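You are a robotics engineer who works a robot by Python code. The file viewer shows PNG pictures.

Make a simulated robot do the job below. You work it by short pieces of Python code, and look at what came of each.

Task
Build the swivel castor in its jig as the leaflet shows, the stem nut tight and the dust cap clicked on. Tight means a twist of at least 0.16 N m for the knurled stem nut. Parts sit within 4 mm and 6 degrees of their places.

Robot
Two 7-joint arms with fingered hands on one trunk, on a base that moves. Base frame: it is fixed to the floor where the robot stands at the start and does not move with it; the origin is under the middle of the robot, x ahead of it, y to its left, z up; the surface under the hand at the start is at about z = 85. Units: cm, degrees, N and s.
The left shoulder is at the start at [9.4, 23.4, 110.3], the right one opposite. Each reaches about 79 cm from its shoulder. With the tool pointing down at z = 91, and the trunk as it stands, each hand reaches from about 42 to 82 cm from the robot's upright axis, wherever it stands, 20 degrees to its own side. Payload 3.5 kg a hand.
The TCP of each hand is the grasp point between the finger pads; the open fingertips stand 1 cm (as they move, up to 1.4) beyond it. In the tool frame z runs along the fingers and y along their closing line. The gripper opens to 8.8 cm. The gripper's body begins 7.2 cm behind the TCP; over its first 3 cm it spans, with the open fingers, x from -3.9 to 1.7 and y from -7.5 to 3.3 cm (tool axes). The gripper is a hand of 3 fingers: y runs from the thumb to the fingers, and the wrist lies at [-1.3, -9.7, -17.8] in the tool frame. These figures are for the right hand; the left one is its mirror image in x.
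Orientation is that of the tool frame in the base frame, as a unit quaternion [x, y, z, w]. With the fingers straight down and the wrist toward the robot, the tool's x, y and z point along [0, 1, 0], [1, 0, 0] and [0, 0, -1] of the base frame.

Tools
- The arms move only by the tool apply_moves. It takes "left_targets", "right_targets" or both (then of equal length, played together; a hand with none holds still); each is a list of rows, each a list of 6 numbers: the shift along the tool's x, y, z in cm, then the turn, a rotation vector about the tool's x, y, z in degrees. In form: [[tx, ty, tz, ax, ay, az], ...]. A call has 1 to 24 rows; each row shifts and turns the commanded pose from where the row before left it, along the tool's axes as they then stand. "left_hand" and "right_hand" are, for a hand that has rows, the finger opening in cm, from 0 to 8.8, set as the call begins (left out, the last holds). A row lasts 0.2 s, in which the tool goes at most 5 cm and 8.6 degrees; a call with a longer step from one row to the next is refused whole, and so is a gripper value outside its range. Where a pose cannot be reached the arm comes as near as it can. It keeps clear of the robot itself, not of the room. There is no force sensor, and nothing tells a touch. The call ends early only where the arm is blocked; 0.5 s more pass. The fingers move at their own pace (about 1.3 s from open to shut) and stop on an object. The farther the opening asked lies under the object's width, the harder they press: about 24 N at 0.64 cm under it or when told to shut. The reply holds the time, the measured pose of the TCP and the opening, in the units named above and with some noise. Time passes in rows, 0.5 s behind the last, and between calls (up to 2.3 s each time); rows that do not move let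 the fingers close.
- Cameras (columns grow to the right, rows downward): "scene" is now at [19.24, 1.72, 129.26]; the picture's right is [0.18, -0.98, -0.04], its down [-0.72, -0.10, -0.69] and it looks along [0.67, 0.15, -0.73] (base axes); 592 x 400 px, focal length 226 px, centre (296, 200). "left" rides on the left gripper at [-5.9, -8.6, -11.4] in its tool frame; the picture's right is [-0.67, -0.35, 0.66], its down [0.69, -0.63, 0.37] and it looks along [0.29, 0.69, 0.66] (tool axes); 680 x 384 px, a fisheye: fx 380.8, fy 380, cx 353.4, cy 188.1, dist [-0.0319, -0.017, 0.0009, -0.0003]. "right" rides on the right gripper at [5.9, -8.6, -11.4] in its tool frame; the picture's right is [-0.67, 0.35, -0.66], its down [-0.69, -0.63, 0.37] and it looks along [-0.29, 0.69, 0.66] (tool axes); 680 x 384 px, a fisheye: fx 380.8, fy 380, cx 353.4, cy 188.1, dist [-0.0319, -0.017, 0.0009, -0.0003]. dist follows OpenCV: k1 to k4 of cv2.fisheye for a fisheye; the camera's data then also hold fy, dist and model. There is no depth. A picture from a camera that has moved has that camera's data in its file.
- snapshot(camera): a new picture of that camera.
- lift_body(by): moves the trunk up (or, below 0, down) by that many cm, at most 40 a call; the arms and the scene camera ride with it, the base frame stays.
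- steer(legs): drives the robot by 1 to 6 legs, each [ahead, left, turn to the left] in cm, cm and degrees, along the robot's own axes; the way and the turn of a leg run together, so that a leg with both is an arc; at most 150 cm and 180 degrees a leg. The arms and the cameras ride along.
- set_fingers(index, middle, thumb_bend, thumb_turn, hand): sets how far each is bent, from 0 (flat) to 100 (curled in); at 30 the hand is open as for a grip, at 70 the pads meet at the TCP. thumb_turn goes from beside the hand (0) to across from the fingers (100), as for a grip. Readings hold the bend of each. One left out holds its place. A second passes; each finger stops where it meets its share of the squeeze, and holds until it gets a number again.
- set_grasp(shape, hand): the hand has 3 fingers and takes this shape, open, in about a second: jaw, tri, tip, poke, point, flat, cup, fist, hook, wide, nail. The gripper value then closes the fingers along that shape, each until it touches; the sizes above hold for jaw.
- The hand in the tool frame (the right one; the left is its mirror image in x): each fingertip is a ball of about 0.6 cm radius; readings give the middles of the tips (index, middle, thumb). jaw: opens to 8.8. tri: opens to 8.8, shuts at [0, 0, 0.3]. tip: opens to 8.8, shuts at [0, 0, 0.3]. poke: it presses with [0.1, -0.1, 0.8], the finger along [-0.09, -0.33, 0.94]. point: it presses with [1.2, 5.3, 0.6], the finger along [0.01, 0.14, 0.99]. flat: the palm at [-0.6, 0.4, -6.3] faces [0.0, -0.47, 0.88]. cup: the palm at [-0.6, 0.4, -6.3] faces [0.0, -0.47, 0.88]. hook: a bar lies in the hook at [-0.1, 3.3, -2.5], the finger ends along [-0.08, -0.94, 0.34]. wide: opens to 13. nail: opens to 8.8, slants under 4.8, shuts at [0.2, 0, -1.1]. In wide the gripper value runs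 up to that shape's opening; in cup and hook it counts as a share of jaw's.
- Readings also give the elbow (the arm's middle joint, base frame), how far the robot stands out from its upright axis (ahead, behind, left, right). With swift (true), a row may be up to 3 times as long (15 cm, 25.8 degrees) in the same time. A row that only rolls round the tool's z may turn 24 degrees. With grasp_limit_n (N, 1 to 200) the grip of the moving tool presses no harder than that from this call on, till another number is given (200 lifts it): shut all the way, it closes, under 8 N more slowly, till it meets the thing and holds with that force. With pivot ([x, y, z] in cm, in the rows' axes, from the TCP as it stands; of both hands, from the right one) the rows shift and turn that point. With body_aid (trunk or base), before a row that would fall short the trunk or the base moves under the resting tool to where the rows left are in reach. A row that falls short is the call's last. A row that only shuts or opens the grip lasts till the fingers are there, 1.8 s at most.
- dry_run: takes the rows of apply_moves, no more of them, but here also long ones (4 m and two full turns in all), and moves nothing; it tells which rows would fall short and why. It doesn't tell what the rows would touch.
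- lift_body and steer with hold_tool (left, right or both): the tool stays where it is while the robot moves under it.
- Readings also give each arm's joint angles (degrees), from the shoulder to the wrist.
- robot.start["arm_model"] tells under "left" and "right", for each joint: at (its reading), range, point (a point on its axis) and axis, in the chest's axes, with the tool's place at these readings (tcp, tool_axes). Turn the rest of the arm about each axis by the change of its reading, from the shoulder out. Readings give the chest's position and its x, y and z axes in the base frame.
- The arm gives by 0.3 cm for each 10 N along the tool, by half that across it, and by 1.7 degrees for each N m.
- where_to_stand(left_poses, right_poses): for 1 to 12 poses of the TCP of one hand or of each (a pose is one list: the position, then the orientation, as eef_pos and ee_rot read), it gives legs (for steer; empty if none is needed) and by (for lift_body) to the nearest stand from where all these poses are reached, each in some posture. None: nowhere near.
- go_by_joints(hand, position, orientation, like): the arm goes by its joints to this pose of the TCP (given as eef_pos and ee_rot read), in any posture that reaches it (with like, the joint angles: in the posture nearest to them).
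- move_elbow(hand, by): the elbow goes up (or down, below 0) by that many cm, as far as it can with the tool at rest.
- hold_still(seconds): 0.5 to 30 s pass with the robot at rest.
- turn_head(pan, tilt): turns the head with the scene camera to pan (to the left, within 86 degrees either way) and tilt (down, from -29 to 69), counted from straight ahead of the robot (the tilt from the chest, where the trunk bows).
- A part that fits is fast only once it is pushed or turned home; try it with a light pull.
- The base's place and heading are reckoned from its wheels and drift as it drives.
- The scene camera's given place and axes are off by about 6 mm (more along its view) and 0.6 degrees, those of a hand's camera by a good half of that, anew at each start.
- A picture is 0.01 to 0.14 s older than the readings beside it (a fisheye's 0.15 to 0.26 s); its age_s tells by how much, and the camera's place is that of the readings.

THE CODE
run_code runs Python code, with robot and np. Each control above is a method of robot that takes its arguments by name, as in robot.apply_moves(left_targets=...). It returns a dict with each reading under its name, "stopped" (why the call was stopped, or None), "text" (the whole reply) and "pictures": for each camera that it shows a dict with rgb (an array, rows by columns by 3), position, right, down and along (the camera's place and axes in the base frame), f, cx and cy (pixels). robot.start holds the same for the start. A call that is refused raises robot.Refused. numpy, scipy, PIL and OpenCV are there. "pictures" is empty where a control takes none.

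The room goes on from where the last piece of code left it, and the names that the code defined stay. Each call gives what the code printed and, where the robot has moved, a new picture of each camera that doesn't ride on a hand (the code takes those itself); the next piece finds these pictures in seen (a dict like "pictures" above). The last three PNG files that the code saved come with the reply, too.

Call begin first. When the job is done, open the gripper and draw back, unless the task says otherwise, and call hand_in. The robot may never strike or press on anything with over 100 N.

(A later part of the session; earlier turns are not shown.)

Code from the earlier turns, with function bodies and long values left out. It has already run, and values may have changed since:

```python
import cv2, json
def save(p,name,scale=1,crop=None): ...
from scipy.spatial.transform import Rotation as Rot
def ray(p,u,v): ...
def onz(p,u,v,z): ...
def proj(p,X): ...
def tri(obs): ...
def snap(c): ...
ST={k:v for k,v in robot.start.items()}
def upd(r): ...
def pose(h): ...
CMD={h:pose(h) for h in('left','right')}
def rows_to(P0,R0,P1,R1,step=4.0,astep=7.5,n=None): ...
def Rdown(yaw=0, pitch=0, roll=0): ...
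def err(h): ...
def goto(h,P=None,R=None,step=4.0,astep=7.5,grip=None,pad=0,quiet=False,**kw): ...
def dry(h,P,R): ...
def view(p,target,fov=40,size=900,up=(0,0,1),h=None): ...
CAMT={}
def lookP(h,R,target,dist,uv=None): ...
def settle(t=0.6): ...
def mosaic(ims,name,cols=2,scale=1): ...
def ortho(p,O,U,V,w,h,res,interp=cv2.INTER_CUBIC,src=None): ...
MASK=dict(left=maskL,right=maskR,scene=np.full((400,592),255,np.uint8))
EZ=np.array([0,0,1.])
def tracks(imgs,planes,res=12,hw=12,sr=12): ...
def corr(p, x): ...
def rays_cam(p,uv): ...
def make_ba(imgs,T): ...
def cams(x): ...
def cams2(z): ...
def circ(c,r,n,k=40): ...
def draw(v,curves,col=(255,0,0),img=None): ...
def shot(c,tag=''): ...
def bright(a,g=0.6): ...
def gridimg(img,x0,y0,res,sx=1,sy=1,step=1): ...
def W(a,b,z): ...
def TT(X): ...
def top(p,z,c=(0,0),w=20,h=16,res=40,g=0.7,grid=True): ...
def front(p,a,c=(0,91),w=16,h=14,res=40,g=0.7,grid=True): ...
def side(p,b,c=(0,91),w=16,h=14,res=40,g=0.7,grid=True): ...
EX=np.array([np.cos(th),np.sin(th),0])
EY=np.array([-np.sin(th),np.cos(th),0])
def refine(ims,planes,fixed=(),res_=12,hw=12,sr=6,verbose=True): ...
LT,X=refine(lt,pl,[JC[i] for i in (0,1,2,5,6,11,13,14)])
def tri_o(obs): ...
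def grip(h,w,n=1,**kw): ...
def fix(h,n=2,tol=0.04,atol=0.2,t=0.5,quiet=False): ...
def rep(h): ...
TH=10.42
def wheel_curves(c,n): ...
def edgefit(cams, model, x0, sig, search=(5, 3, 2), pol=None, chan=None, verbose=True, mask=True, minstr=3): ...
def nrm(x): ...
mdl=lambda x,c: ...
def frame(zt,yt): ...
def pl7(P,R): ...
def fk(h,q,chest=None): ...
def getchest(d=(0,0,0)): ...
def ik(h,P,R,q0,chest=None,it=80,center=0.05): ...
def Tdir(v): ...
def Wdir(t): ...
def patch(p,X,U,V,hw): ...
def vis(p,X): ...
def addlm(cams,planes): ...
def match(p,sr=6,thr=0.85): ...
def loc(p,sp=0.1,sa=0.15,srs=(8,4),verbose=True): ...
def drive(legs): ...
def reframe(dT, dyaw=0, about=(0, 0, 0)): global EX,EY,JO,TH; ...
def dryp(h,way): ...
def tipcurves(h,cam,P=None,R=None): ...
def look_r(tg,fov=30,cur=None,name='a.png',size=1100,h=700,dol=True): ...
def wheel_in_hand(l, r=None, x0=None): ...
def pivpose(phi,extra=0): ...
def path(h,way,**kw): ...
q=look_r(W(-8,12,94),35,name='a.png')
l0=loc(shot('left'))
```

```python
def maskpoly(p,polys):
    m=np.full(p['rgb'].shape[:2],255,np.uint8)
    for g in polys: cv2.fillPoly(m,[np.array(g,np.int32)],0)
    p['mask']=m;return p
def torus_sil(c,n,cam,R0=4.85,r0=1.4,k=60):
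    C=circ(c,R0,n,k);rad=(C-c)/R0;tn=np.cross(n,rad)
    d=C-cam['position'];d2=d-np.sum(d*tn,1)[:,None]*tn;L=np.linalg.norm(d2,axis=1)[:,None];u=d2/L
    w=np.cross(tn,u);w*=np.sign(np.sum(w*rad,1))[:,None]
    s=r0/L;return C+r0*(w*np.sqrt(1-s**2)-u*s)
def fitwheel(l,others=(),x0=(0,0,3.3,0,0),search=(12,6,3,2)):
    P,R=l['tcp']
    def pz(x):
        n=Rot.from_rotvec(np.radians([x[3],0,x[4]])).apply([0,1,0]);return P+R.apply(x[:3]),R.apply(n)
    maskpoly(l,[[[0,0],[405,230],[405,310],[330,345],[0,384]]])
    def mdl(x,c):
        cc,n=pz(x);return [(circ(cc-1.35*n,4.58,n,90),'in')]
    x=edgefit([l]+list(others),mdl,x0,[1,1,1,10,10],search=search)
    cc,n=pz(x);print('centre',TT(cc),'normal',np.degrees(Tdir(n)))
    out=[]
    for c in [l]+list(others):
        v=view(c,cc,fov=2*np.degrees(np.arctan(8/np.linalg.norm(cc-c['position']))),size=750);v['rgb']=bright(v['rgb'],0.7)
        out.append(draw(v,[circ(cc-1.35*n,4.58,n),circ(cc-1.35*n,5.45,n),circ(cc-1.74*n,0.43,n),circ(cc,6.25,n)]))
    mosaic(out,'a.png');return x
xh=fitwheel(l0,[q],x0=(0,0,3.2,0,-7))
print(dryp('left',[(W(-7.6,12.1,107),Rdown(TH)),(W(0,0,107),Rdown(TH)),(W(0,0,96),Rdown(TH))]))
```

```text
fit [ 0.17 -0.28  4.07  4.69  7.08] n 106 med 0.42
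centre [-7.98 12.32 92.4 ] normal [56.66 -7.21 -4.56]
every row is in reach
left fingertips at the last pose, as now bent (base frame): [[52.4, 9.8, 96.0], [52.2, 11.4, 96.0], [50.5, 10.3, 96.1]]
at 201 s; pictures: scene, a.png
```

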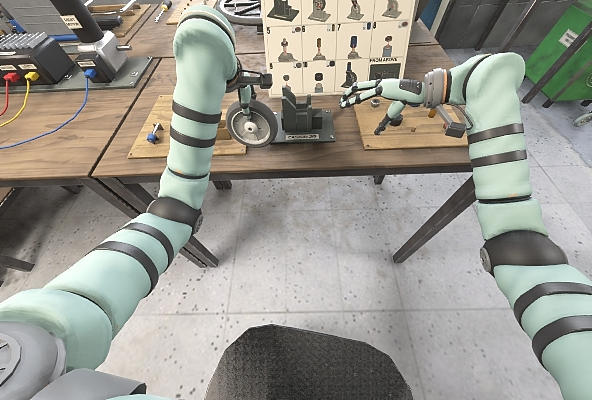

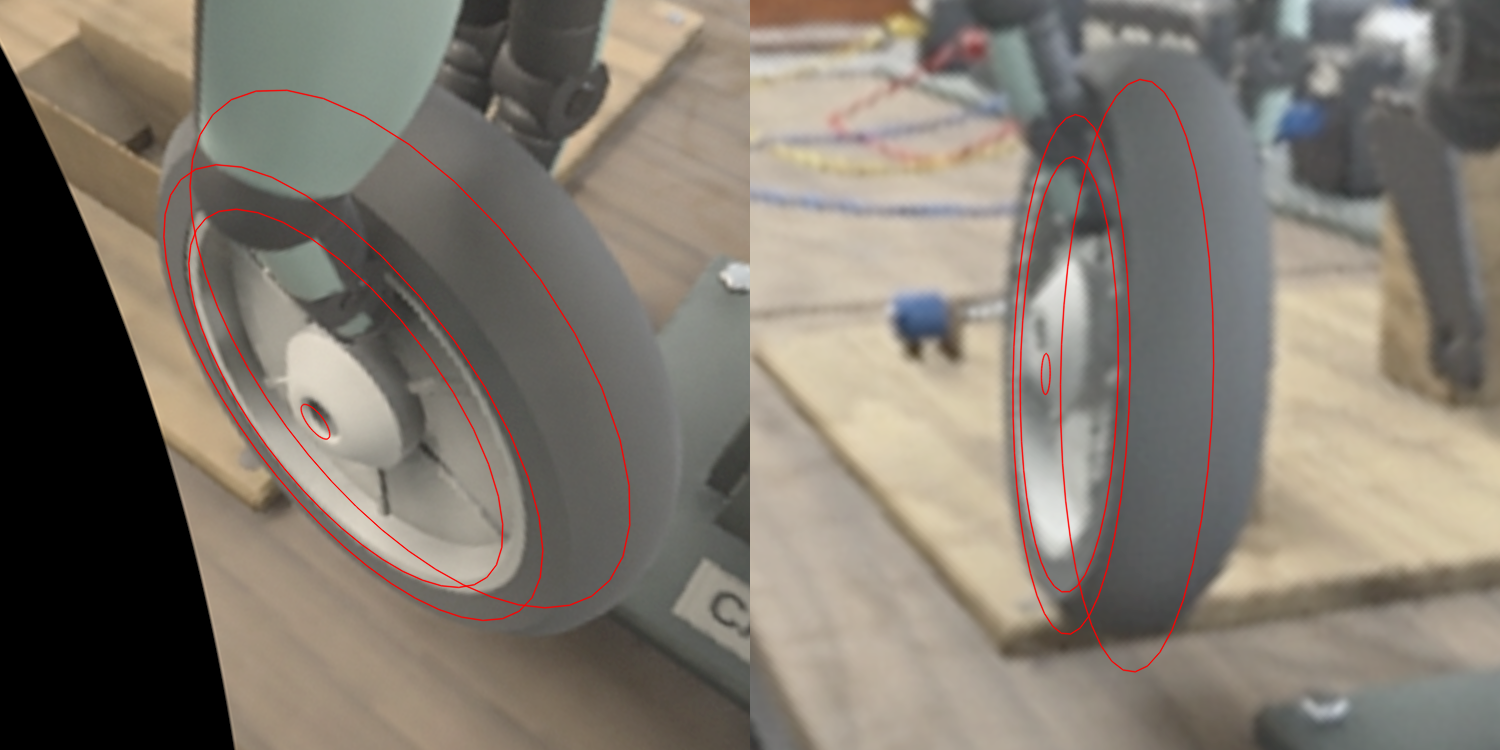

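```python
def pick(c,cc,fov,size,u,v):
    vv=view(c,cc,fov=fov,size=8);vv.update(f=size/2/np.tan(np.radians(fov/2)),cx=size/2,cy=size/2);return (vv,u,v)
cc=W(-7.98,12.32,92.4);fv=lambda c:2*np.degrees(np.arctan(8/np.linalg.norm(cc-c['position'])))
Hh,e=tri([pick(l0,cc,fv(l0),750,319,416),pick(q,cc,fv(q),750,1041-750,330)]);print(TT(Hh),e)
P,R=l0['tcp'];ht=R.inv().apply(Hh-P);print(ht)
n0=Rot.from_rotvec(np.radians([4,0,8])).apply([0,1,0])
xh=fitwheel(l0,[q],x0=list(ht+1.74*n0)+[4,8],search=(5,3,2,2))
```

```text
[-9.96 12.11 93.58] [array([ 1.2, -1. ]), array([-1.4,  0.4])]
[-0.05 -2.25  2.87]
fit [-0.25 -0.51  3.14  5.56  6.76] n 139 med 0.24
centre [-8.22 11.91 93.32] normal [56.62 -6.89 -5.42]
at 201 s; pictures: a.png
```

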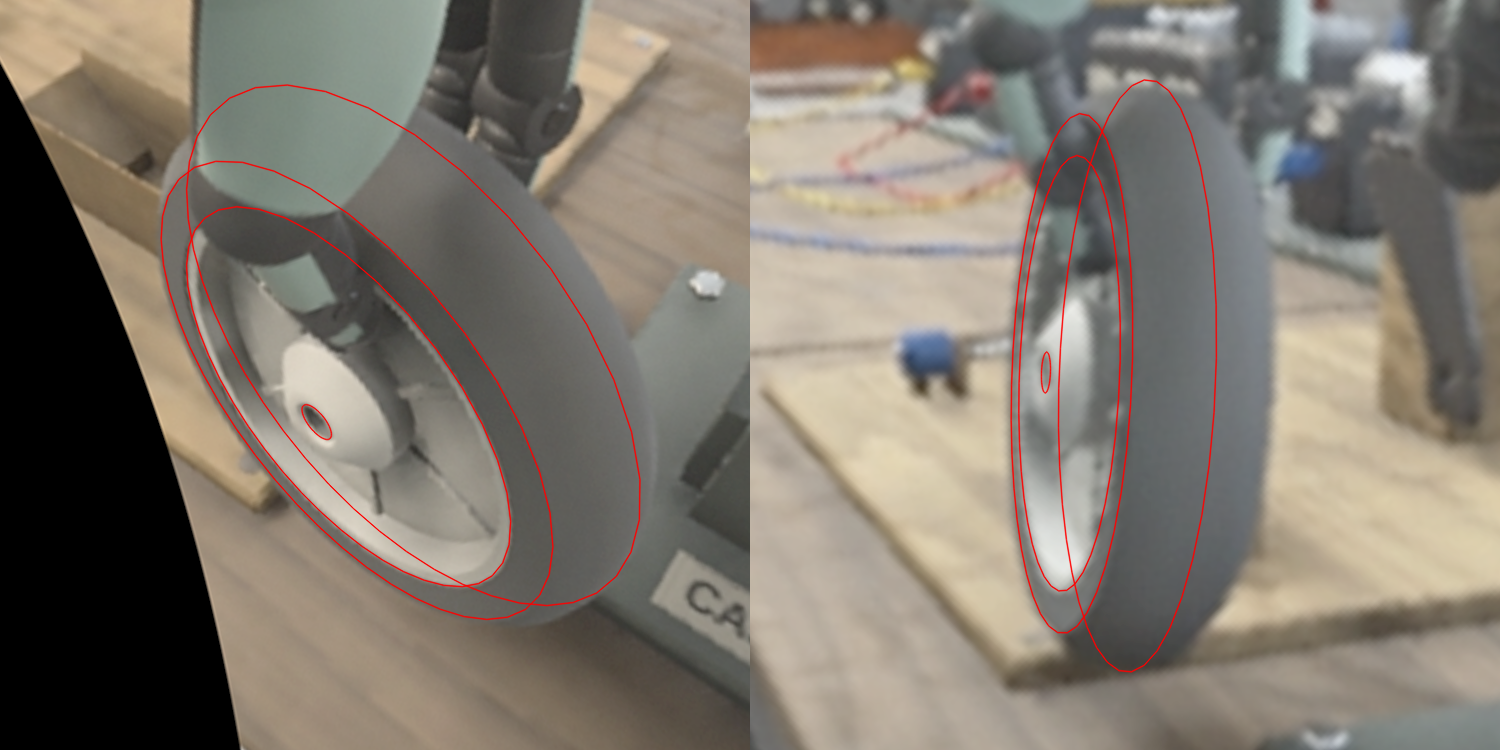

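```python
def wheel_tool(xh,c):
    Rw=Rot.from_rotvec(np.radians([xh[3],0,xh[4]]))
    R=Rdown(TH)*Rw.inv();return np.array(c)-R.apply(xh[:3]),R
for y,pt in((80,30),(70,30),(65,25)):
    R=Rdown(y,pt);P=lookP('right',R,W(0,0,93),33,(210,170));print(TT(P),TT(P+R.apply(CAMT['right']['position'])),dry('right',P,R)[:200])
print(dryp('left',[wheel_tool(xh,W(-8,12,104)),wheel_tool(xh,W(0,0,104)),wheel_tool(xh,W(0,0,92.7))]))
```

```text
[  0.34 -17.65 102.57] [ -9.74 -27.74 107.99] right hand would fall short: row 10, 11, 12 (row 10: the arm is stretched; short by 1.2 cm and 0.0 degrees; the last pose is in reach with the trunk moved by -10.0 cm; with body_aid the robot looks fo
[ -2.73 -17.44 102.57] [-14.41 -25.62 107.99] every row is in reach
right fingertips at the last pose, as now bent (base frame): [[53.4, -2.9, 104.9], [54.8, -3.3, 104.9], [50.9, -11.2, 100.1]]
[ -3.72 -16.4  103.96] [-15.77 -23.11 110.5 ] every row is in reach
right fingertips at the last pose, as now bent (base frame): [[52.7, -2.0, 105.9], [54.0, -2.5, 105.9], [49.3, -10.4, 101.8]]
every row is in reach
left fingertips at the last pose, as now bent (base frame): [[52.6, 10.1, 95.9], [52.3, 11.7, 95.9], [50.7, 10.5, 95.8]]
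at 201 s; pictures: scene
```

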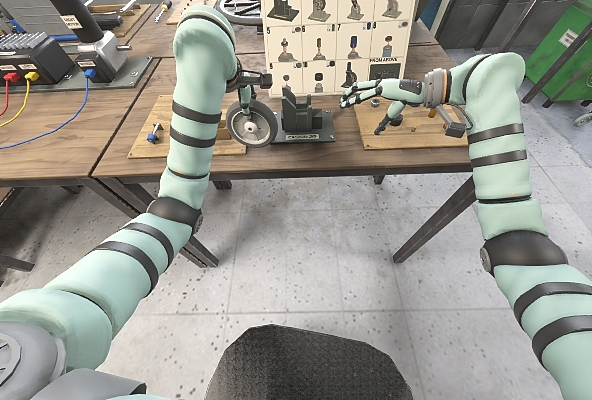

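```python
R=Rdown(70,30);P=lookP('right',R,W(0,0,93),33,(210,170))-2*EY-[0,0,2]
goto('right',P,R,step=2)
path('left',[wheel_tool(xh,W(-4,12.3,94.5)),wheel_tool(xh,W(0,12.3,96)),wheel_tool(xh,W(0,12.3,103.6))],step=0.8,astep=2);rep('left')
path('left',[wheel_tool(xh,W(0,0,103.6))],step=0.8);settle();rep('left')
q=loc(shot('right'));l0=loc(shot('left'))
xh=fitwheel(l0,[q],x0=xh,search=(5,3,2,2))
```

```text
right at [ 52.69  -9.28 100.62] err [-0.05 -0.13  0.05] [-0.19 -0.36  0.11] w 8.81
left T [  0.06  12.67 106.98] err [-0.11  0.08  0.2 ] [ 0.14 -0.15 -0.07] w 1.03 [[-0.33, 0.62, 0.23], [0.78, 0.41, 0.09], [-0.17, -1.39, 0.28]]
left T [  0.07   0.29 106.89] err [-0.1   0.    0.11] [ 0.14 -0.15 -0.07] w 0.91 [[-0.83, 0.55, 0.19], [0.77, 0.63, 0.21], [0.09, -1.41, 0.16]]
loc n 87 med 0.15 dTCP [-0.08 -0.05  0.1 ] drot [ 0.07 -0.02 -0.02]
loc n 87 med 0.1 dTCP [-0.17 -0.16 -0.1 ] drot [ 0.01  0.13 -0.03]
fit [-0.14 -0.54  2.83  6.06  7.51] n 146 med 0.25
centre [ -0.35  -0.05 103.92] normal [57.29 -0.84 -0.48]
at 214 s; pictures: scene, a.png
```

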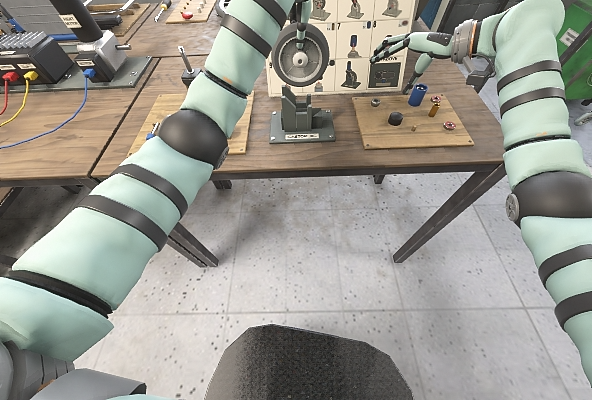

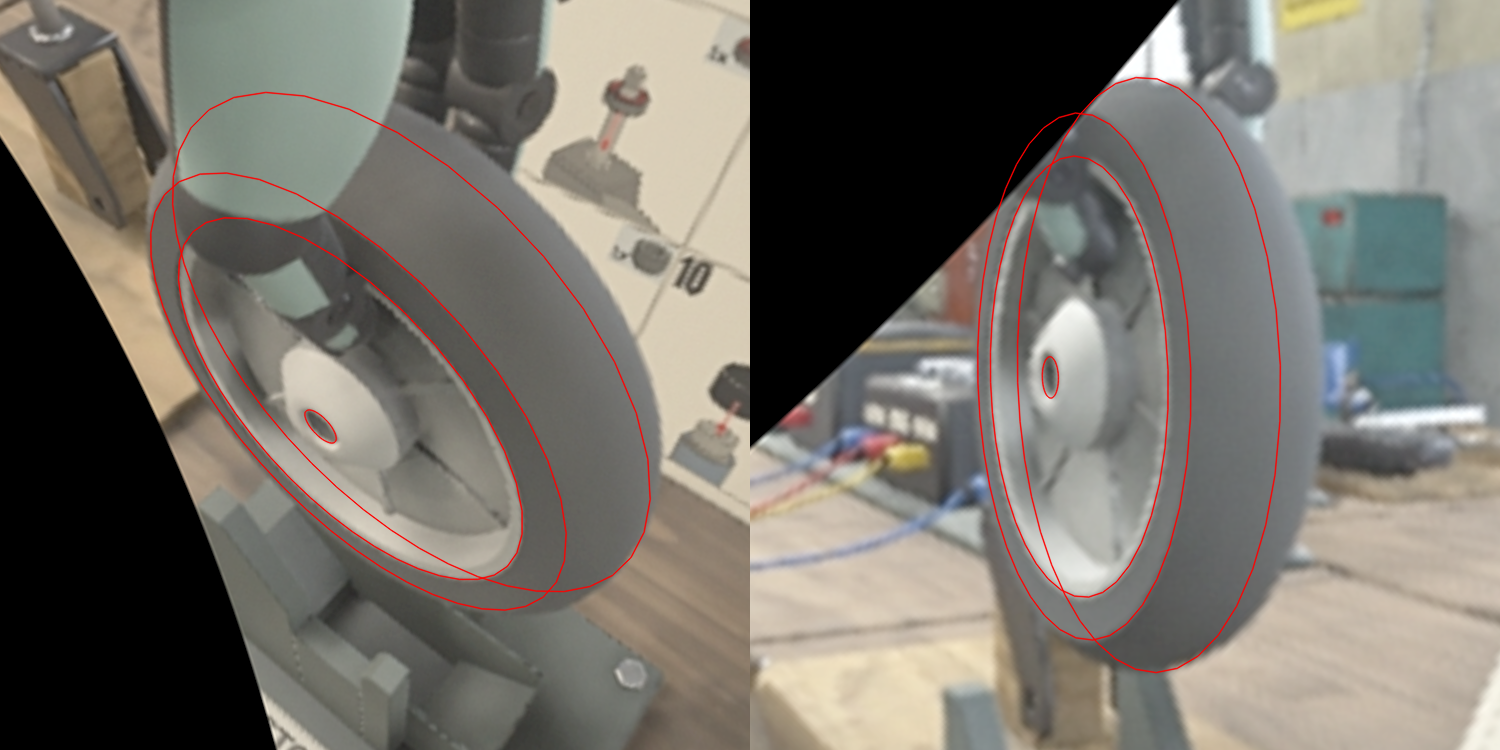

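```python
def cmd_for(h,l,Pt,Rt):
    # command that puts the true tool pose (as localised in picture l) at Pt,Rt
    Pl,Rl=l['tcp'];Pc,Rc=l['cmd']
    return Pt+(Pc-Pl),Rt*Rl.inv()*Rc
for zc in (99,95.5):
    P,R=cmd_for('left',l0,*wheel_tool(xh,W(0,0,zc)))
    P1=P.copy();P1[2]=CMD['left'][0][2]-0.5
    path('left',[(P1,R),(P,R)],step=0.7);settle();rep('left')
    q=loc(shot('right'));l0=loc(shot('left'))
    xh=fitwheel(l0,[q],x0=xh,search=(5,3,2,2))
```

```text
left T [  0.4    0.39 102.04] err [-0.09  0.04  0.18] [-0.06 -0.31 -0.45] w 0.89 [[-0.49, 0.52, 0.16], [0.55, 0.45, 0.14], [-0.13, -1.4, 0.1]]
loc n 85 med 0.15 dTCP [-0.09 -0.05  0.09] drot [ 0.07 -0.03 -0.04]
loc n 70 med 0.12 dTCP [-0.16 -0.18 -0.01] drot [-0.03  0.07  0.05]
fit [-0.11 -0.49  3.01  6.55  2.12] n 96 med 0.4
centre [ 0.1   0.05 98.99] normal [57.07  5.06 -0.31]
left T [ 0.05  0.32 98.63] err [-0.34  0.07  0.26] [0.09 0.12 0.16] w 0.87 [[-0.79, 0.49, 0.24], [0.78, 0.48, 0.21], [0.19, -1.33, 0.17]]
loc n 86 med 0.15 dTCP [-0.09 -0.05  0.08] drot [ 0.07 -0.02 -0.04]
loc n 64 med 0.12 dTCP [-0.19 -0.05 -0.08] drot [-0.12  0.16 -0.04]
fit [ 0.02 -0.67  2.96  7.46  3.27] n 90 med 0.59
centre [-0.5   0.28 95.53] normal [57.27 -0.62 -1.41]
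at 219 s; pictures: scene, a.png
```

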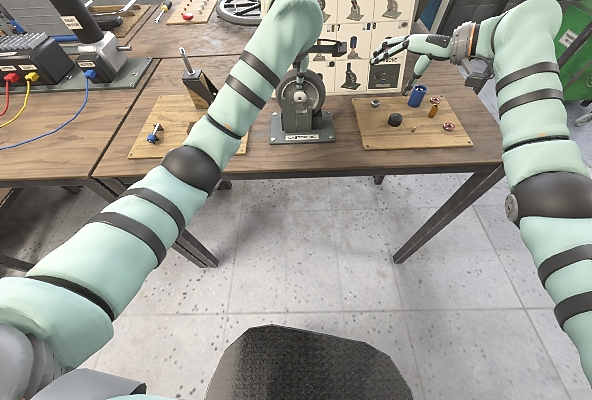

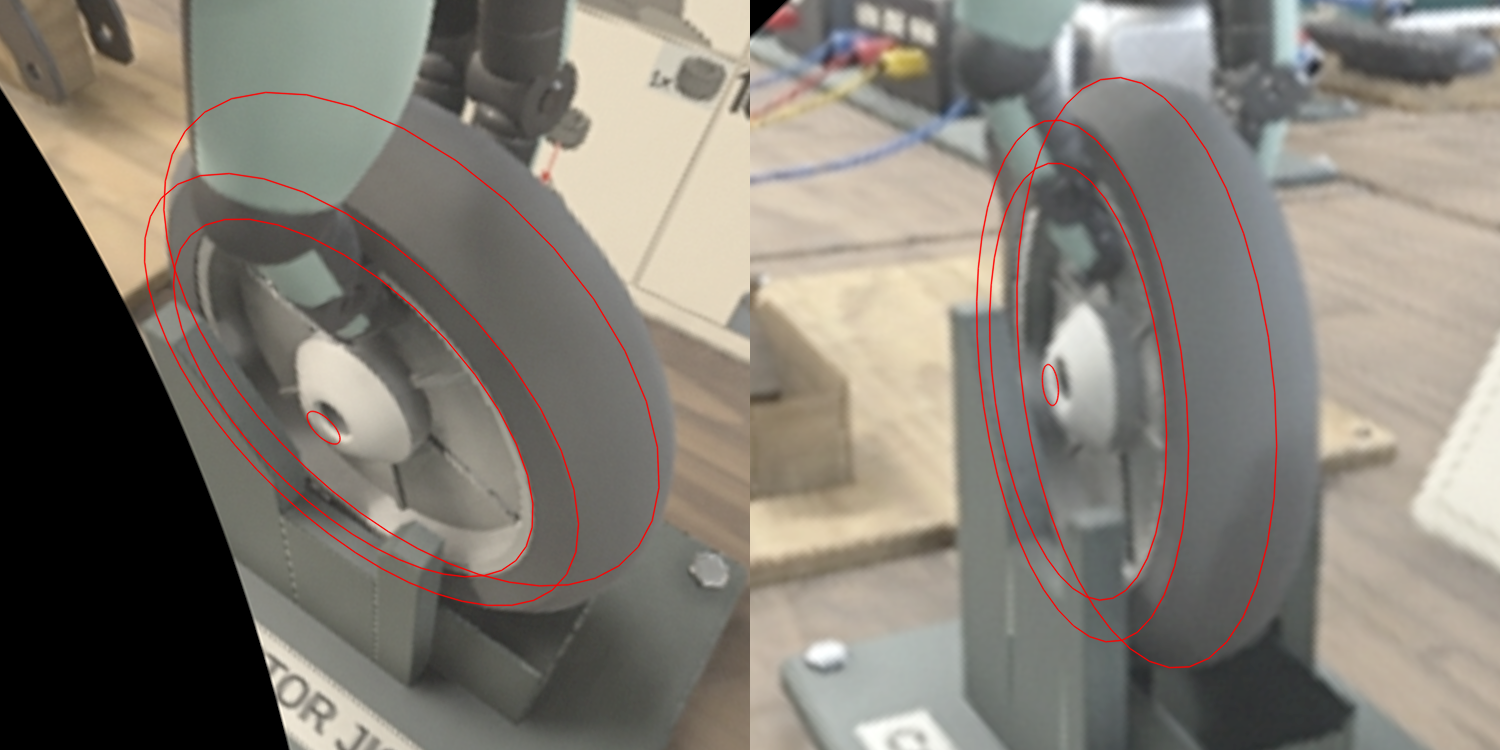

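```python
CHEEK=[(4.9,86),(4.9,96.2),(3.9,96.2),(1.65,93.4),(1.35,92.8),(1.35,91.5),(-1.35,91.5),(-1.35,92.8),(-1.6,93.3),(-2.6,93.3),(-2.6,86)]
def jigmask(c,extra=()):
    m=np.full(c['rgb'].shape[:2],255,np.uint8)
    for a in np.linspace(-2.85,-1.8,8):
        pts=np.concatenate([np.linspace(W(a,*CHEEK[i]),W(a,*CHEEK[(i+1)%len(CHEEK)]),6) for i in range(len(CHEEK))])
        cv2.fillPoly(m,[np.round(proj(c,pts)).astype(np.int32)],0)
    cv2.fillPoly(m,[np.round(proj(c,[W(-1.6,5,86),W(-1.6,5,90),W(-1.6,-5,90),W(-1.6,-5,86)])).astype(np.int32)],0)
    for g in extra: cv2.fillPoly(m,[np.array(g,np.int32)],0)
    c['mask']=cv2.erode(m,np.ones((7,7),np.uint8))
def fitwheel(l,others=(),x0=(0,0,3.3,0,0),search=(8,5,3,2)):
    P,R=l['tcp']
    def pz(x):
        n=Rot.from_rotvec(np.radians([x[3],0,x[4]])).apply([0,1,0]);return P+R.apply(x[:3]),R.apply(n)
    jigmask(l,[[[0,0],[405,230],[405,310],[330,335],[0,384]]])
    for c in others: jigmask(c)
    def mdl(x,c):
        cc,n=pz(x);return [(circ(cc-1.35*n,4.58,n,90),'in'),(circ(cc-1.74*n,0.45,n,16),'out')]
    x=edgefit([l]+list(others),mdl,x0,[1,1,1,10,10],search=search)
    cc,n=pz(x);print('centre',TT(cc),'normal',np.degrees(Tdir(n)))
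    out=[]
    for c in [l]+list(others):
        v=view(c,cc,fov=2*np.degrees(np.arctan(8/np.linalg.norm(cc-c['position']))),size=750);v['rgb']=bright(v['rgb'],0.7)
        out.append(draw(v,[circ(cc-1.35*n,4.58,n),circ(cc-1.35*n,5.45,n),circ(cc-1.74*n,0.43,n),circ(cc,6.25,n)]))
    mosaic(out,'a.png');return x
xh=fitwheel(l0,[q],x0=[-0.1,-0.45,2.85,6,6],search=(5,3,2,2))
```

```text
fit [-0.16 -0.37  2.95  6.26  7.93] n 107 med 0.29
centre [-0.19  0.12 95.57] normal [57.05 -5.27 -0.24]
at 219 s; pictures: a.png
```

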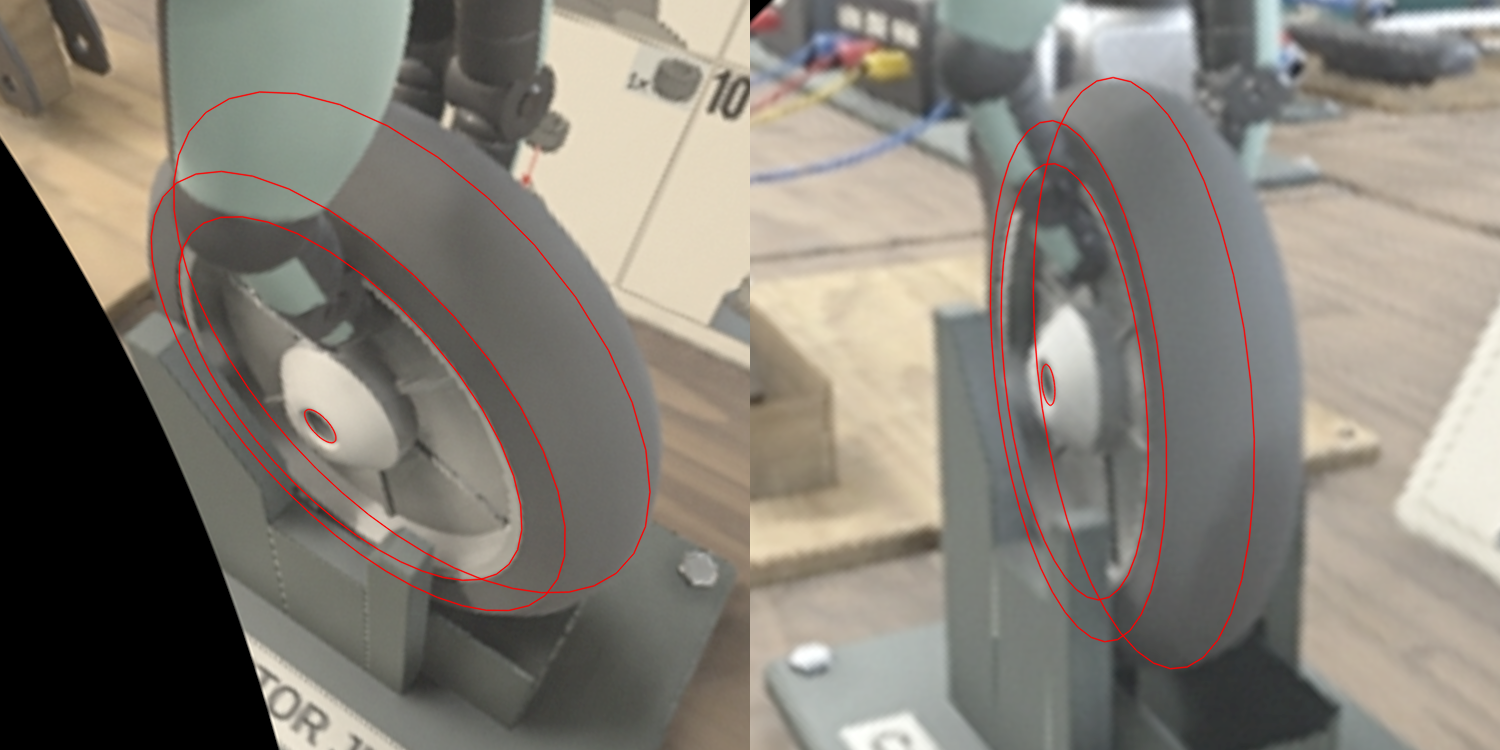

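```python
for zc in (95.2,93.2):
    P,R=cmd_for('left',l0,*wheel_tool(xh,W(0,0,zc)))
    path('left',[(P,R)],step=0.4,astep=1.5);settle();rep('left')
    q=loc(shot('right'));l0=loc(shot('left'))
    xh=fitwheel(l0,[q],x0=xh,search=(5,3,2,2))
```

```text
left T [ 0.4   0.39 98.18] err [-0.15  0.23  0.18] [-0.04 -0.07 -0.15] w 0.96 [[-0.3, 0.61, 0.25], [0.78, 0.48, 0.21], [0.03, -1.42, 0.12]]
loc n 87 med 0.16 dTCP [-0.11 -0.04  0.1 ] drot [ 0.05 -0.04 -0.05]
loc n 65 med 0.14 dTCP [-0.11 -0.2   0.06] drot [-0.08  0.03  0.04]
fit [-0.27 -0.64  3.    6.38  4.86] n 114 med 0.3
centre [ 0.04 -0.15 95.18] normal [57.22  2.84  0.19]
left T [ 0.5   0.53 96.23] err [-0.04  0.24  0.22] [ 0.02 -0.1   0.01] w 0.86 [[-0.71, 0.51, 0.33], [0.78, 0.48, 0.21], [0.03, -1.42, 0.12]]
loc n 85 med 0.15 dTCP [-0.08 -0.04  0.08] drot [ 0.07 -0.02 -0.05]
loc n 56 med 0.12 dTCP [-0.09 -0.16  0.05] drot [-0.   -0.07  0.09]
fit [-0.23 -0.72  3.06  6.7   5.12] n 88 med 0.47
centre [ 0.06  0.1  93.16] normal [57.3  -0.05 -0.19]
at 223 s; pictures: scene, a.png
```

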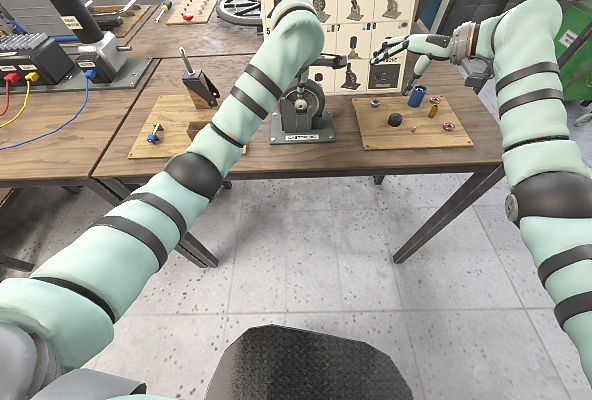

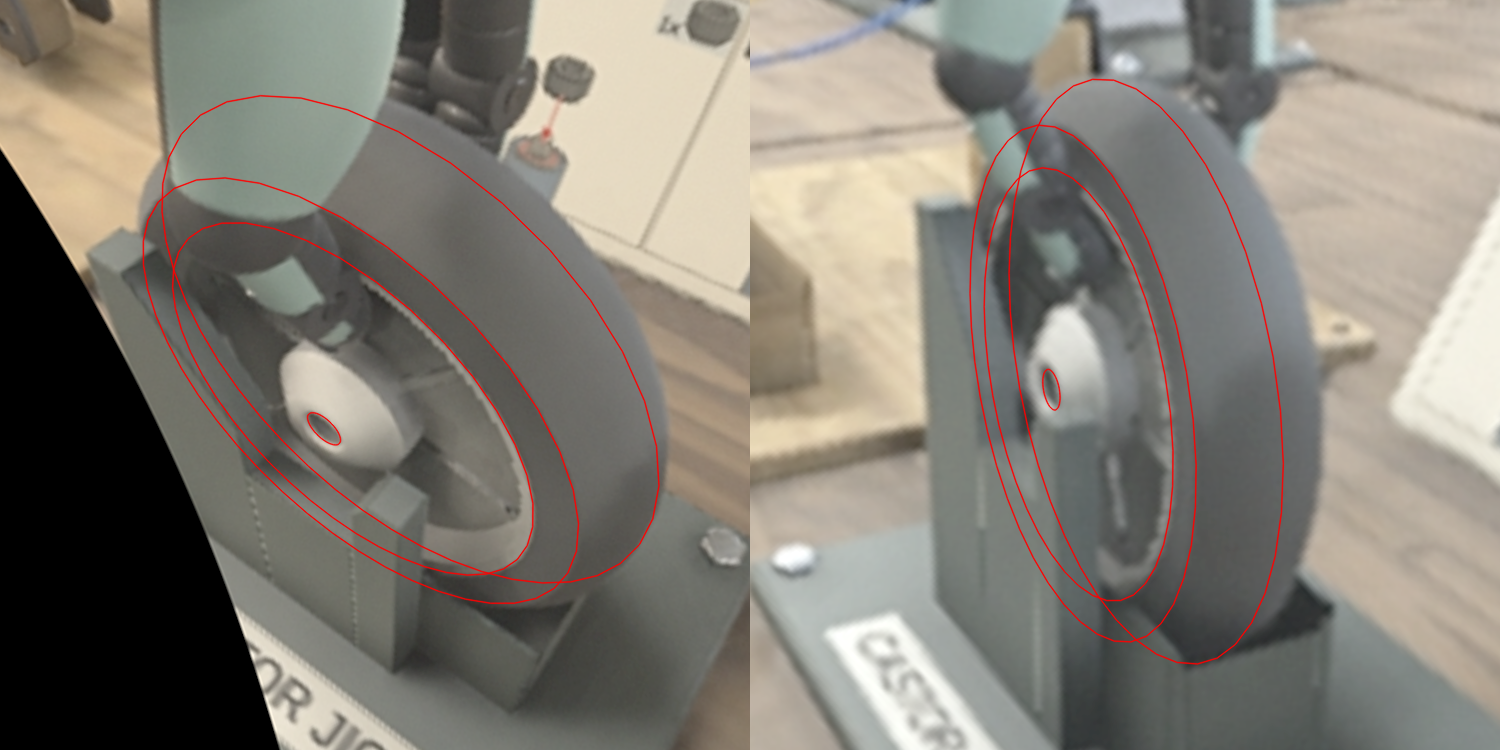

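```python
goto('left',CMD['left'][0]+[0,0,-0.45]-0.05*EY,step=0.2);settle();rep('left')
grip('left',3.5);grip('left',5.5);settle();rep('left')
goto('left',CMD['left'][0]+[0,0,6],step=1.5);settle()
q=loc(shot('right'));l0=loc(shot('left'))
def fitwheel_w(cams,x0=(0,0,92.7,0,0),search=(5,3,2,2)):
    def pz(x):
        n=EX+np.tan(np.radians(x[3]))*EY+np.tan(np.radians(x[4]))*EZ;return W(*x[:3]),n/np.linalg.norm(n)
    for c in cams: jigmask(c);c['mask']&=MASK[c['cam']]
    def mdl(x,c):
        cc,n=pz(x);return [(circ(cc-1.35*n,4.58,n,90),'in'),(circ(cc-1.74*n,0.45,n,16),'out')]
    x=edgefit(cams,mdl,x0,[1,1,1,10,10],search=search);cc,n=pz(x);out=[]
    for c in cams:
        v=view(c,cc,fov=2*np.degrees(np.arctan(8/np.linalg.norm(cc-c['position']))),size=750);v['rgb']=bright(v['rgb'],0.7)
        out.append(draw(v,[circ(cc-1.35*n,4.58,n),circ(cc-1.35*n,5.45,n),circ(cc-1.74*n,0.43,n),circ(cc,6.25,n)]))
    mosaic(out,'a.png');return x
xj=fitwheel_w([l0,q])
```

```text
left at [52.09 10.92 95.84] err [-0.3   0.13  0.28] [ 0.05 -0.08 -0.25] w 0.86
left T [ 0.29  0.38 95.82] err [-0.25  0.15  0.26] [ 0.12 -0.02 -0.4 ] w 0.9 [[-0.46, 0.49, 0.26], [0.78, 0.48, 0.21], [0.03, -1.42, 0.12]]
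left T [ 0.41  0.46 95.67] err [-0.12  0.23  0.11] [ 0.04  0.07 -0.24] w 5.33 [[-0.65, 3.27, 0.34], [0.73, 3.3, 0.31], [0.03, -3.36, 0.26]]
left at [ 52.36  10.87 101.81] err [-0.03  0.08  0.25] [ 0.02  0.08 -0.24] w 5.33
loc n 86 med 0.17 dTCP [-0.09 -0.03  0.09] drot [ 0.06 -0.04 -0.03]
loc n 84 med 0.12 dTCP [-0.12 -0.18  0.01] drot [ 0.01  0.11 -0.01]
fit [ 0.03  0.   92.94  0.47  0.15] n 106 med 0.26
at 229 s; pictures: scene, a.png
```

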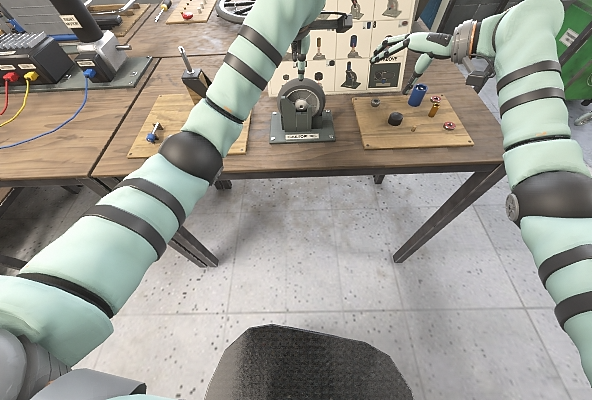

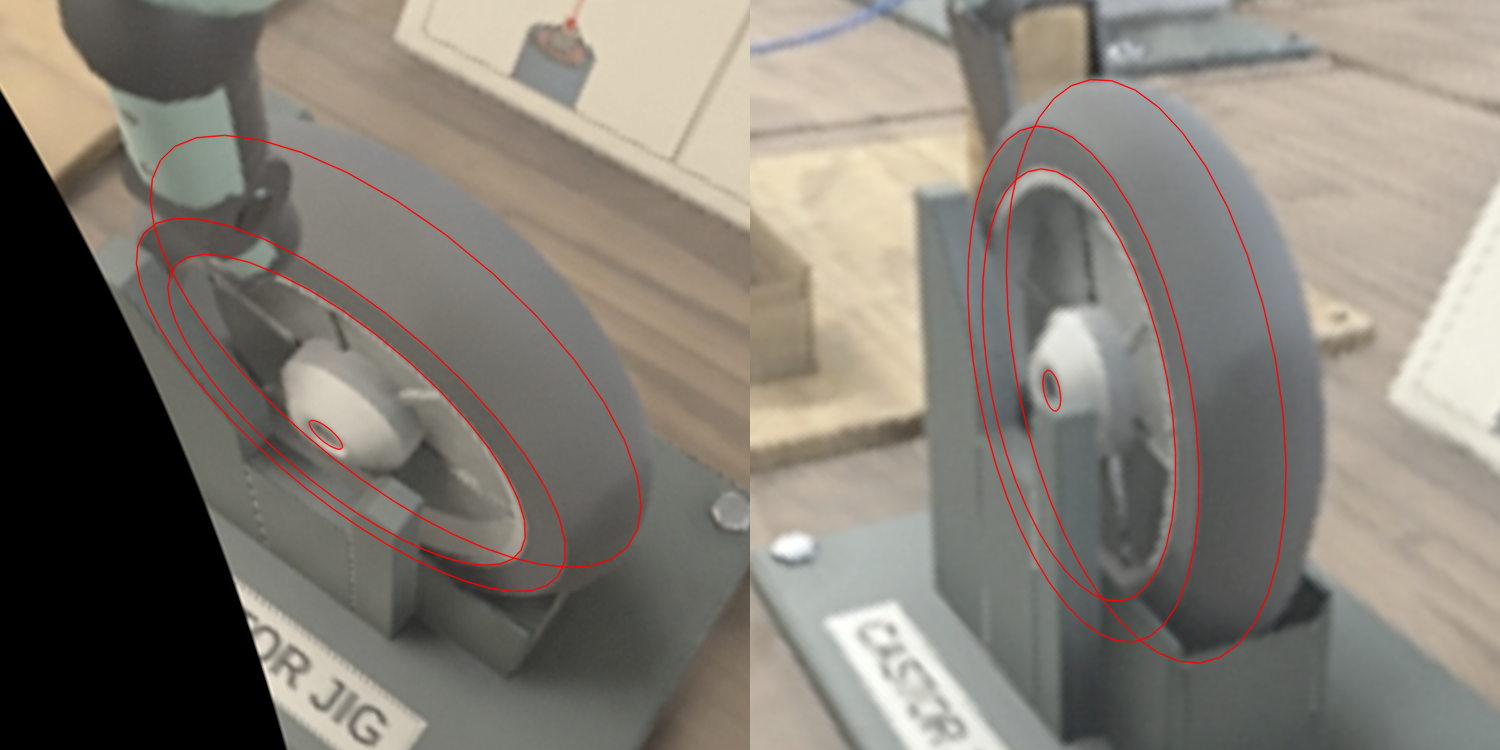

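```python
print(TT(tri_o([(LT[3],W(12.3,31.95,97)+0*EX),(LT[5],W(12.9,32.0,97))])[0]))
mosaic([top(LT[i],95.95,c=(11,29.5),w=7,h=7,res=70) for i in (3,4,5,6,7,8)],'a.png',3)
mosaic([front(LT[i],8.85,c=(28.5,92),w=9,h=12,res=58,g=0.55) for i in (0,2,8)],'b.png',3)
```

```text
[13.19 32.22 95.78]
at 229 s; pictures: a.png, b.png
```

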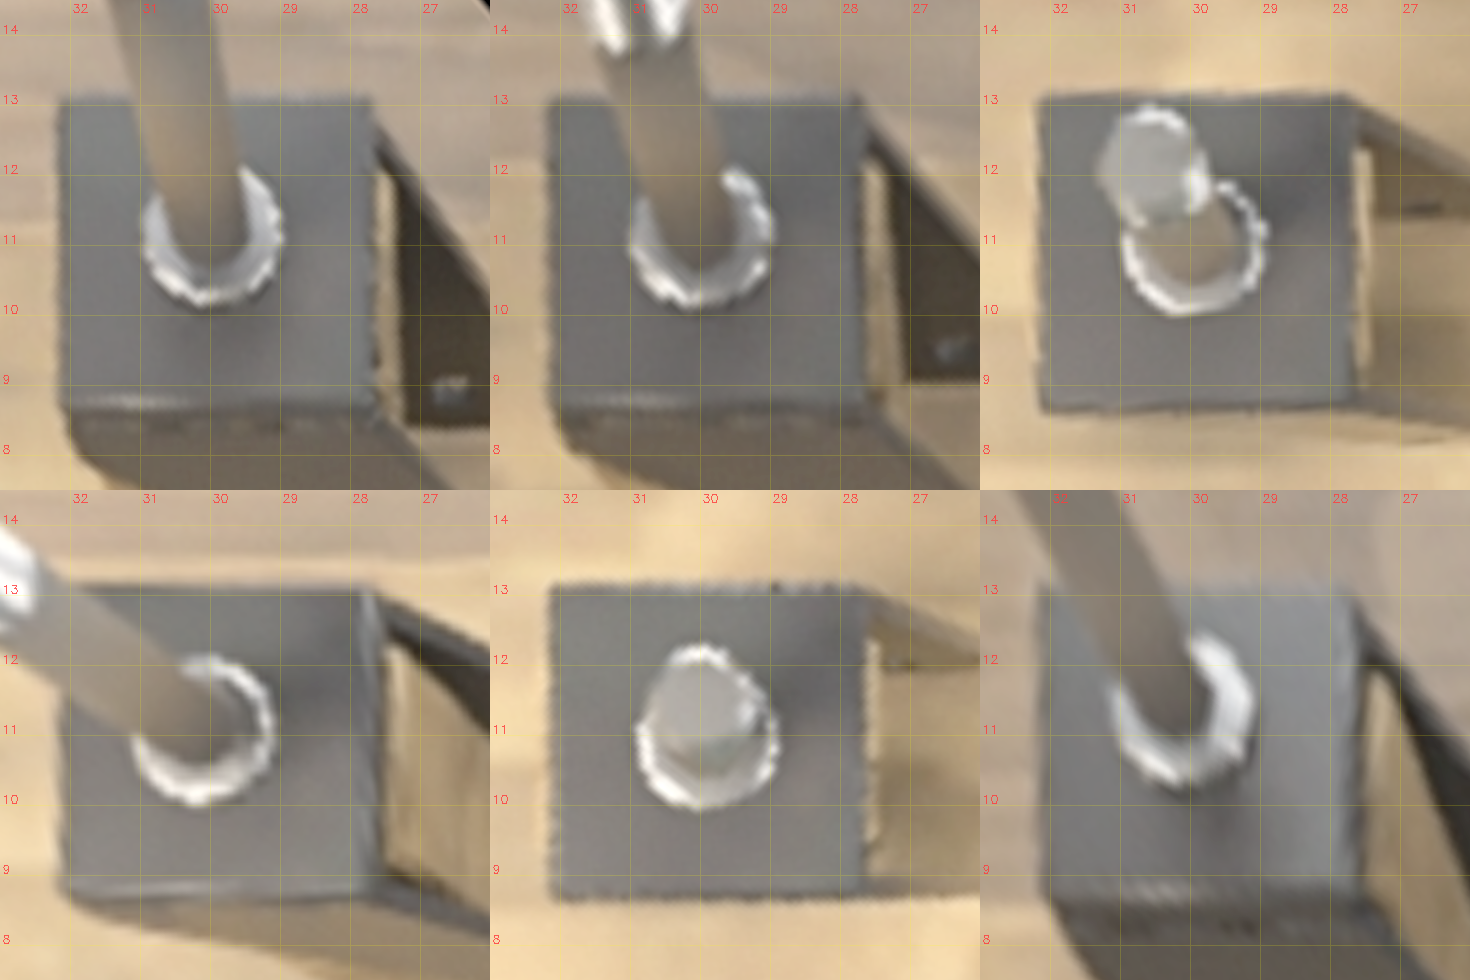

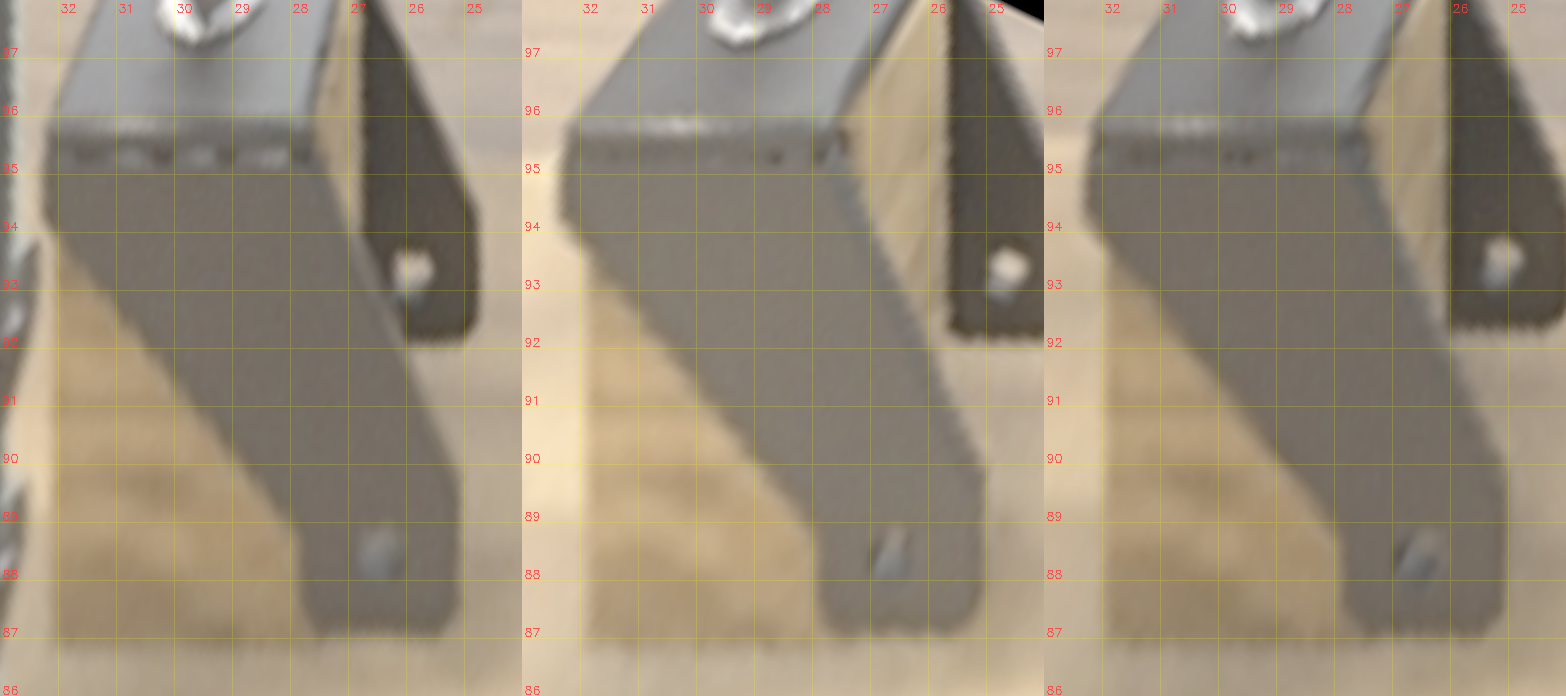

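```python
goto('left',W(0,2,110),Rdown(TH),step=3);goto('left',W(-12,16,110),Rdown(TH),step=3)
goto('right',W(-6,-22,108),step=3);goto('right',W(-14,-26,110),Rdown(35,0),step=3)
drive([[14,0,0]])
sc=loc(shot('scene'),0.8,0.8,(16,8,4))
l1=loc(shot('left'),0.8,0.8,(16,8,4));r1=loc(shot('right'),0.8,0.8,(16,8,4))
mosaic([l1,r1],'a.png')
```

```text
left at [ 51.51  12.61 110.21] err [-0.03  0.18  0.21] [-0.18  0.15 -0.19] w 5.4
left at [ 36.99  24.38 110.17] err [-0.22  0.35  0.17] [ 0.12 -0.4  -0.28] w 5.41
right at [ 49.92 -12.18 108.19] err [-0.06  0.08  0.19] [-0.15 -0.34 -0.02] w 8.81
right at [ 42.88 -17.61 110.02] err [0.04 0.03 0.02] [-0.06 -0.36 -0.28] w 8.81
base [-18.1    0.06   0.2 ] -> [-3.63  0.14 -0.1 ]
loc n 194 med 0.07 [-0.02  0.22 -0.15  0.01  0.06  0.02]
loc n 88 med 0.12 dTCP [-0.41 -0.06 -0.11] drot [-0.06 -0.16  0.1 ]
loc n 111 med 0.12 dTCP [-0.14 -0.05  0.08] drot [-0.02  0.01  0.09]
at 238 s; pictures: scene, a.png
```

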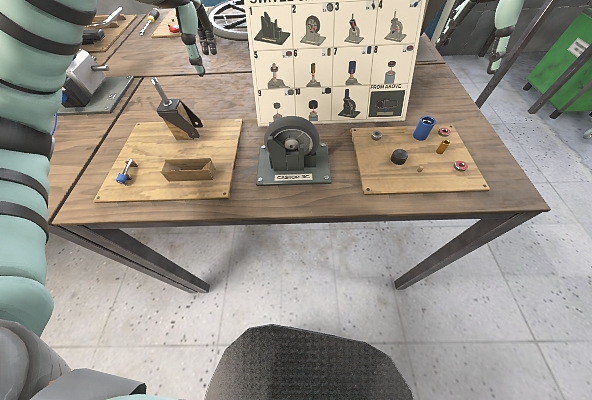

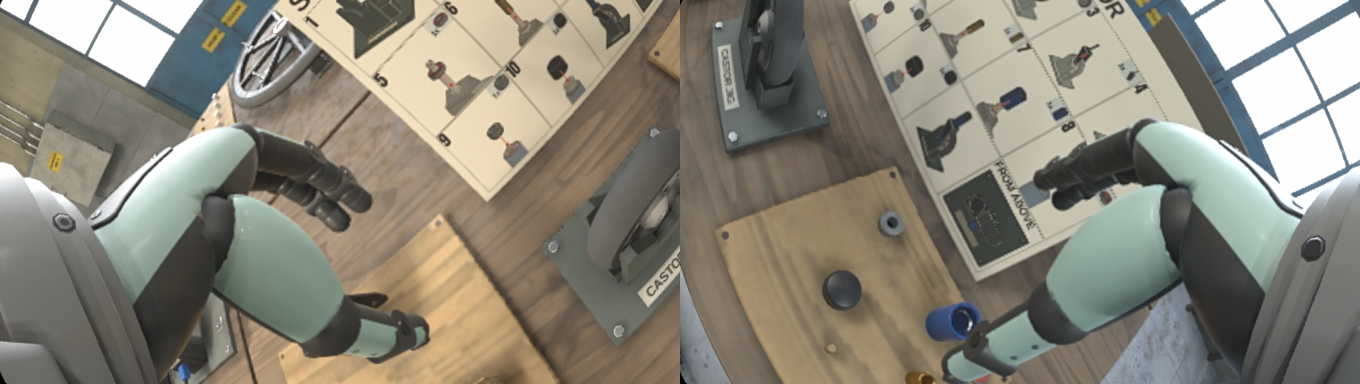

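```python
reframe([-0.27,-0.05,0],0.09)
FOUT=np.array([(1.33,-1.0),(0.95,-1.4),(-0.95,-1.4),(-1.33,-1.0),(-1.33,1.3),(1.25,6.8),(1.25,7.3),(5.75,7.3),(5.75,5.7),(1.33,0.3),(1.33,-1.0)])
def seg(a,b,n=10): return np.linspace(np.array(a,float),np.array(b,float),n)
def fork_curves(F):
    O,Rf=F;T=lambda X:O+Rf.apply(X);cs=[]
    for a in(-2.23,):
        cs.append(T(np.concatenate([seg([a,*FOUT[i]],[a,*FOUT[i+1]],4) for i in range(len(FOUT)-1)])));cs.append(T(circ([a,0,0],0.45,[1,0,0])))
    cs.append(T(np.concatenate([seg([-2.23,1.25,7.3],[2.23,1.25,7.3]),seg([2.23,1.25,7.3],[2.23,5.75,7.3]),seg([2.23,5.75,7.3],[-2.23,5.75,7.3])])))
    cs.append(T(circ([0,3.5,7.55],0.95,[0,0,1])));cs.append(T(circ([0,3.5,13.9],0.6,[0,0,1])))
    return cs
def RT(): return Rot.from_euler('z',TH,degrees=True)
F0=(W(10.92,26.45,88.65),RT())
ro=np.radians(35);Rf_=frame(-np.sin(ro)*EY-np.cos(ro)*EZ,EX);zt=Rf_.apply([0,0,1])
Pf=W(10.92,29.2,94.9)-0.3*zt
way=[(W(8,34,110),Rf_),(Pf-7*zt,Rf_),(Pf,Rf_),(Pf+[0,0,14],Rf_),(W(0,2.9,109),Rf_),(W(0,2.9,99.4),Rf_)]
print(dryp('left',way))
goto('left',*way[0],grip=7,step=3);goto('left',Pf-7*zt+[0,0,4],step=2);goto('left',*way[1],step=2);settle()
l0=loc(shot('left'))
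v=view(l0,W(10.9,29,95),fov=55,size=900);v['rgb']=bright(v['rgb'],0.7);save(draw(v,fork_curves(F0)),'a.png')
```

```text
every row is in reach
left fingertips at the last pose, as now bent (base frame): [[55.0, 13.1, 99.5], [54.8, 14.3, 98.7], [48.3, 12.6, 99.2]]
left at [ 54.13  45.24 109.95] err [ 0.19 -0.2  -0.05] [ 0.04 -0.01 -0.37] w 7.01
left at [ 56.91  45.3  104.8 ] err [-0.01 -0.06 -0.08] [-0.03 -0.09 -0.35] w 7.01
left at [ 56.78  45.36 101.05] err [-0.14 -0.    0.17] [-0.03  0.09 -0.32] w 7.01
loc n 74 med 0.11 dTCP [ 0.04 -0.12 -0.07] drot [-0.06 -0.05 -0.1 ]
at 243 s; pictures: scene, a.png
```

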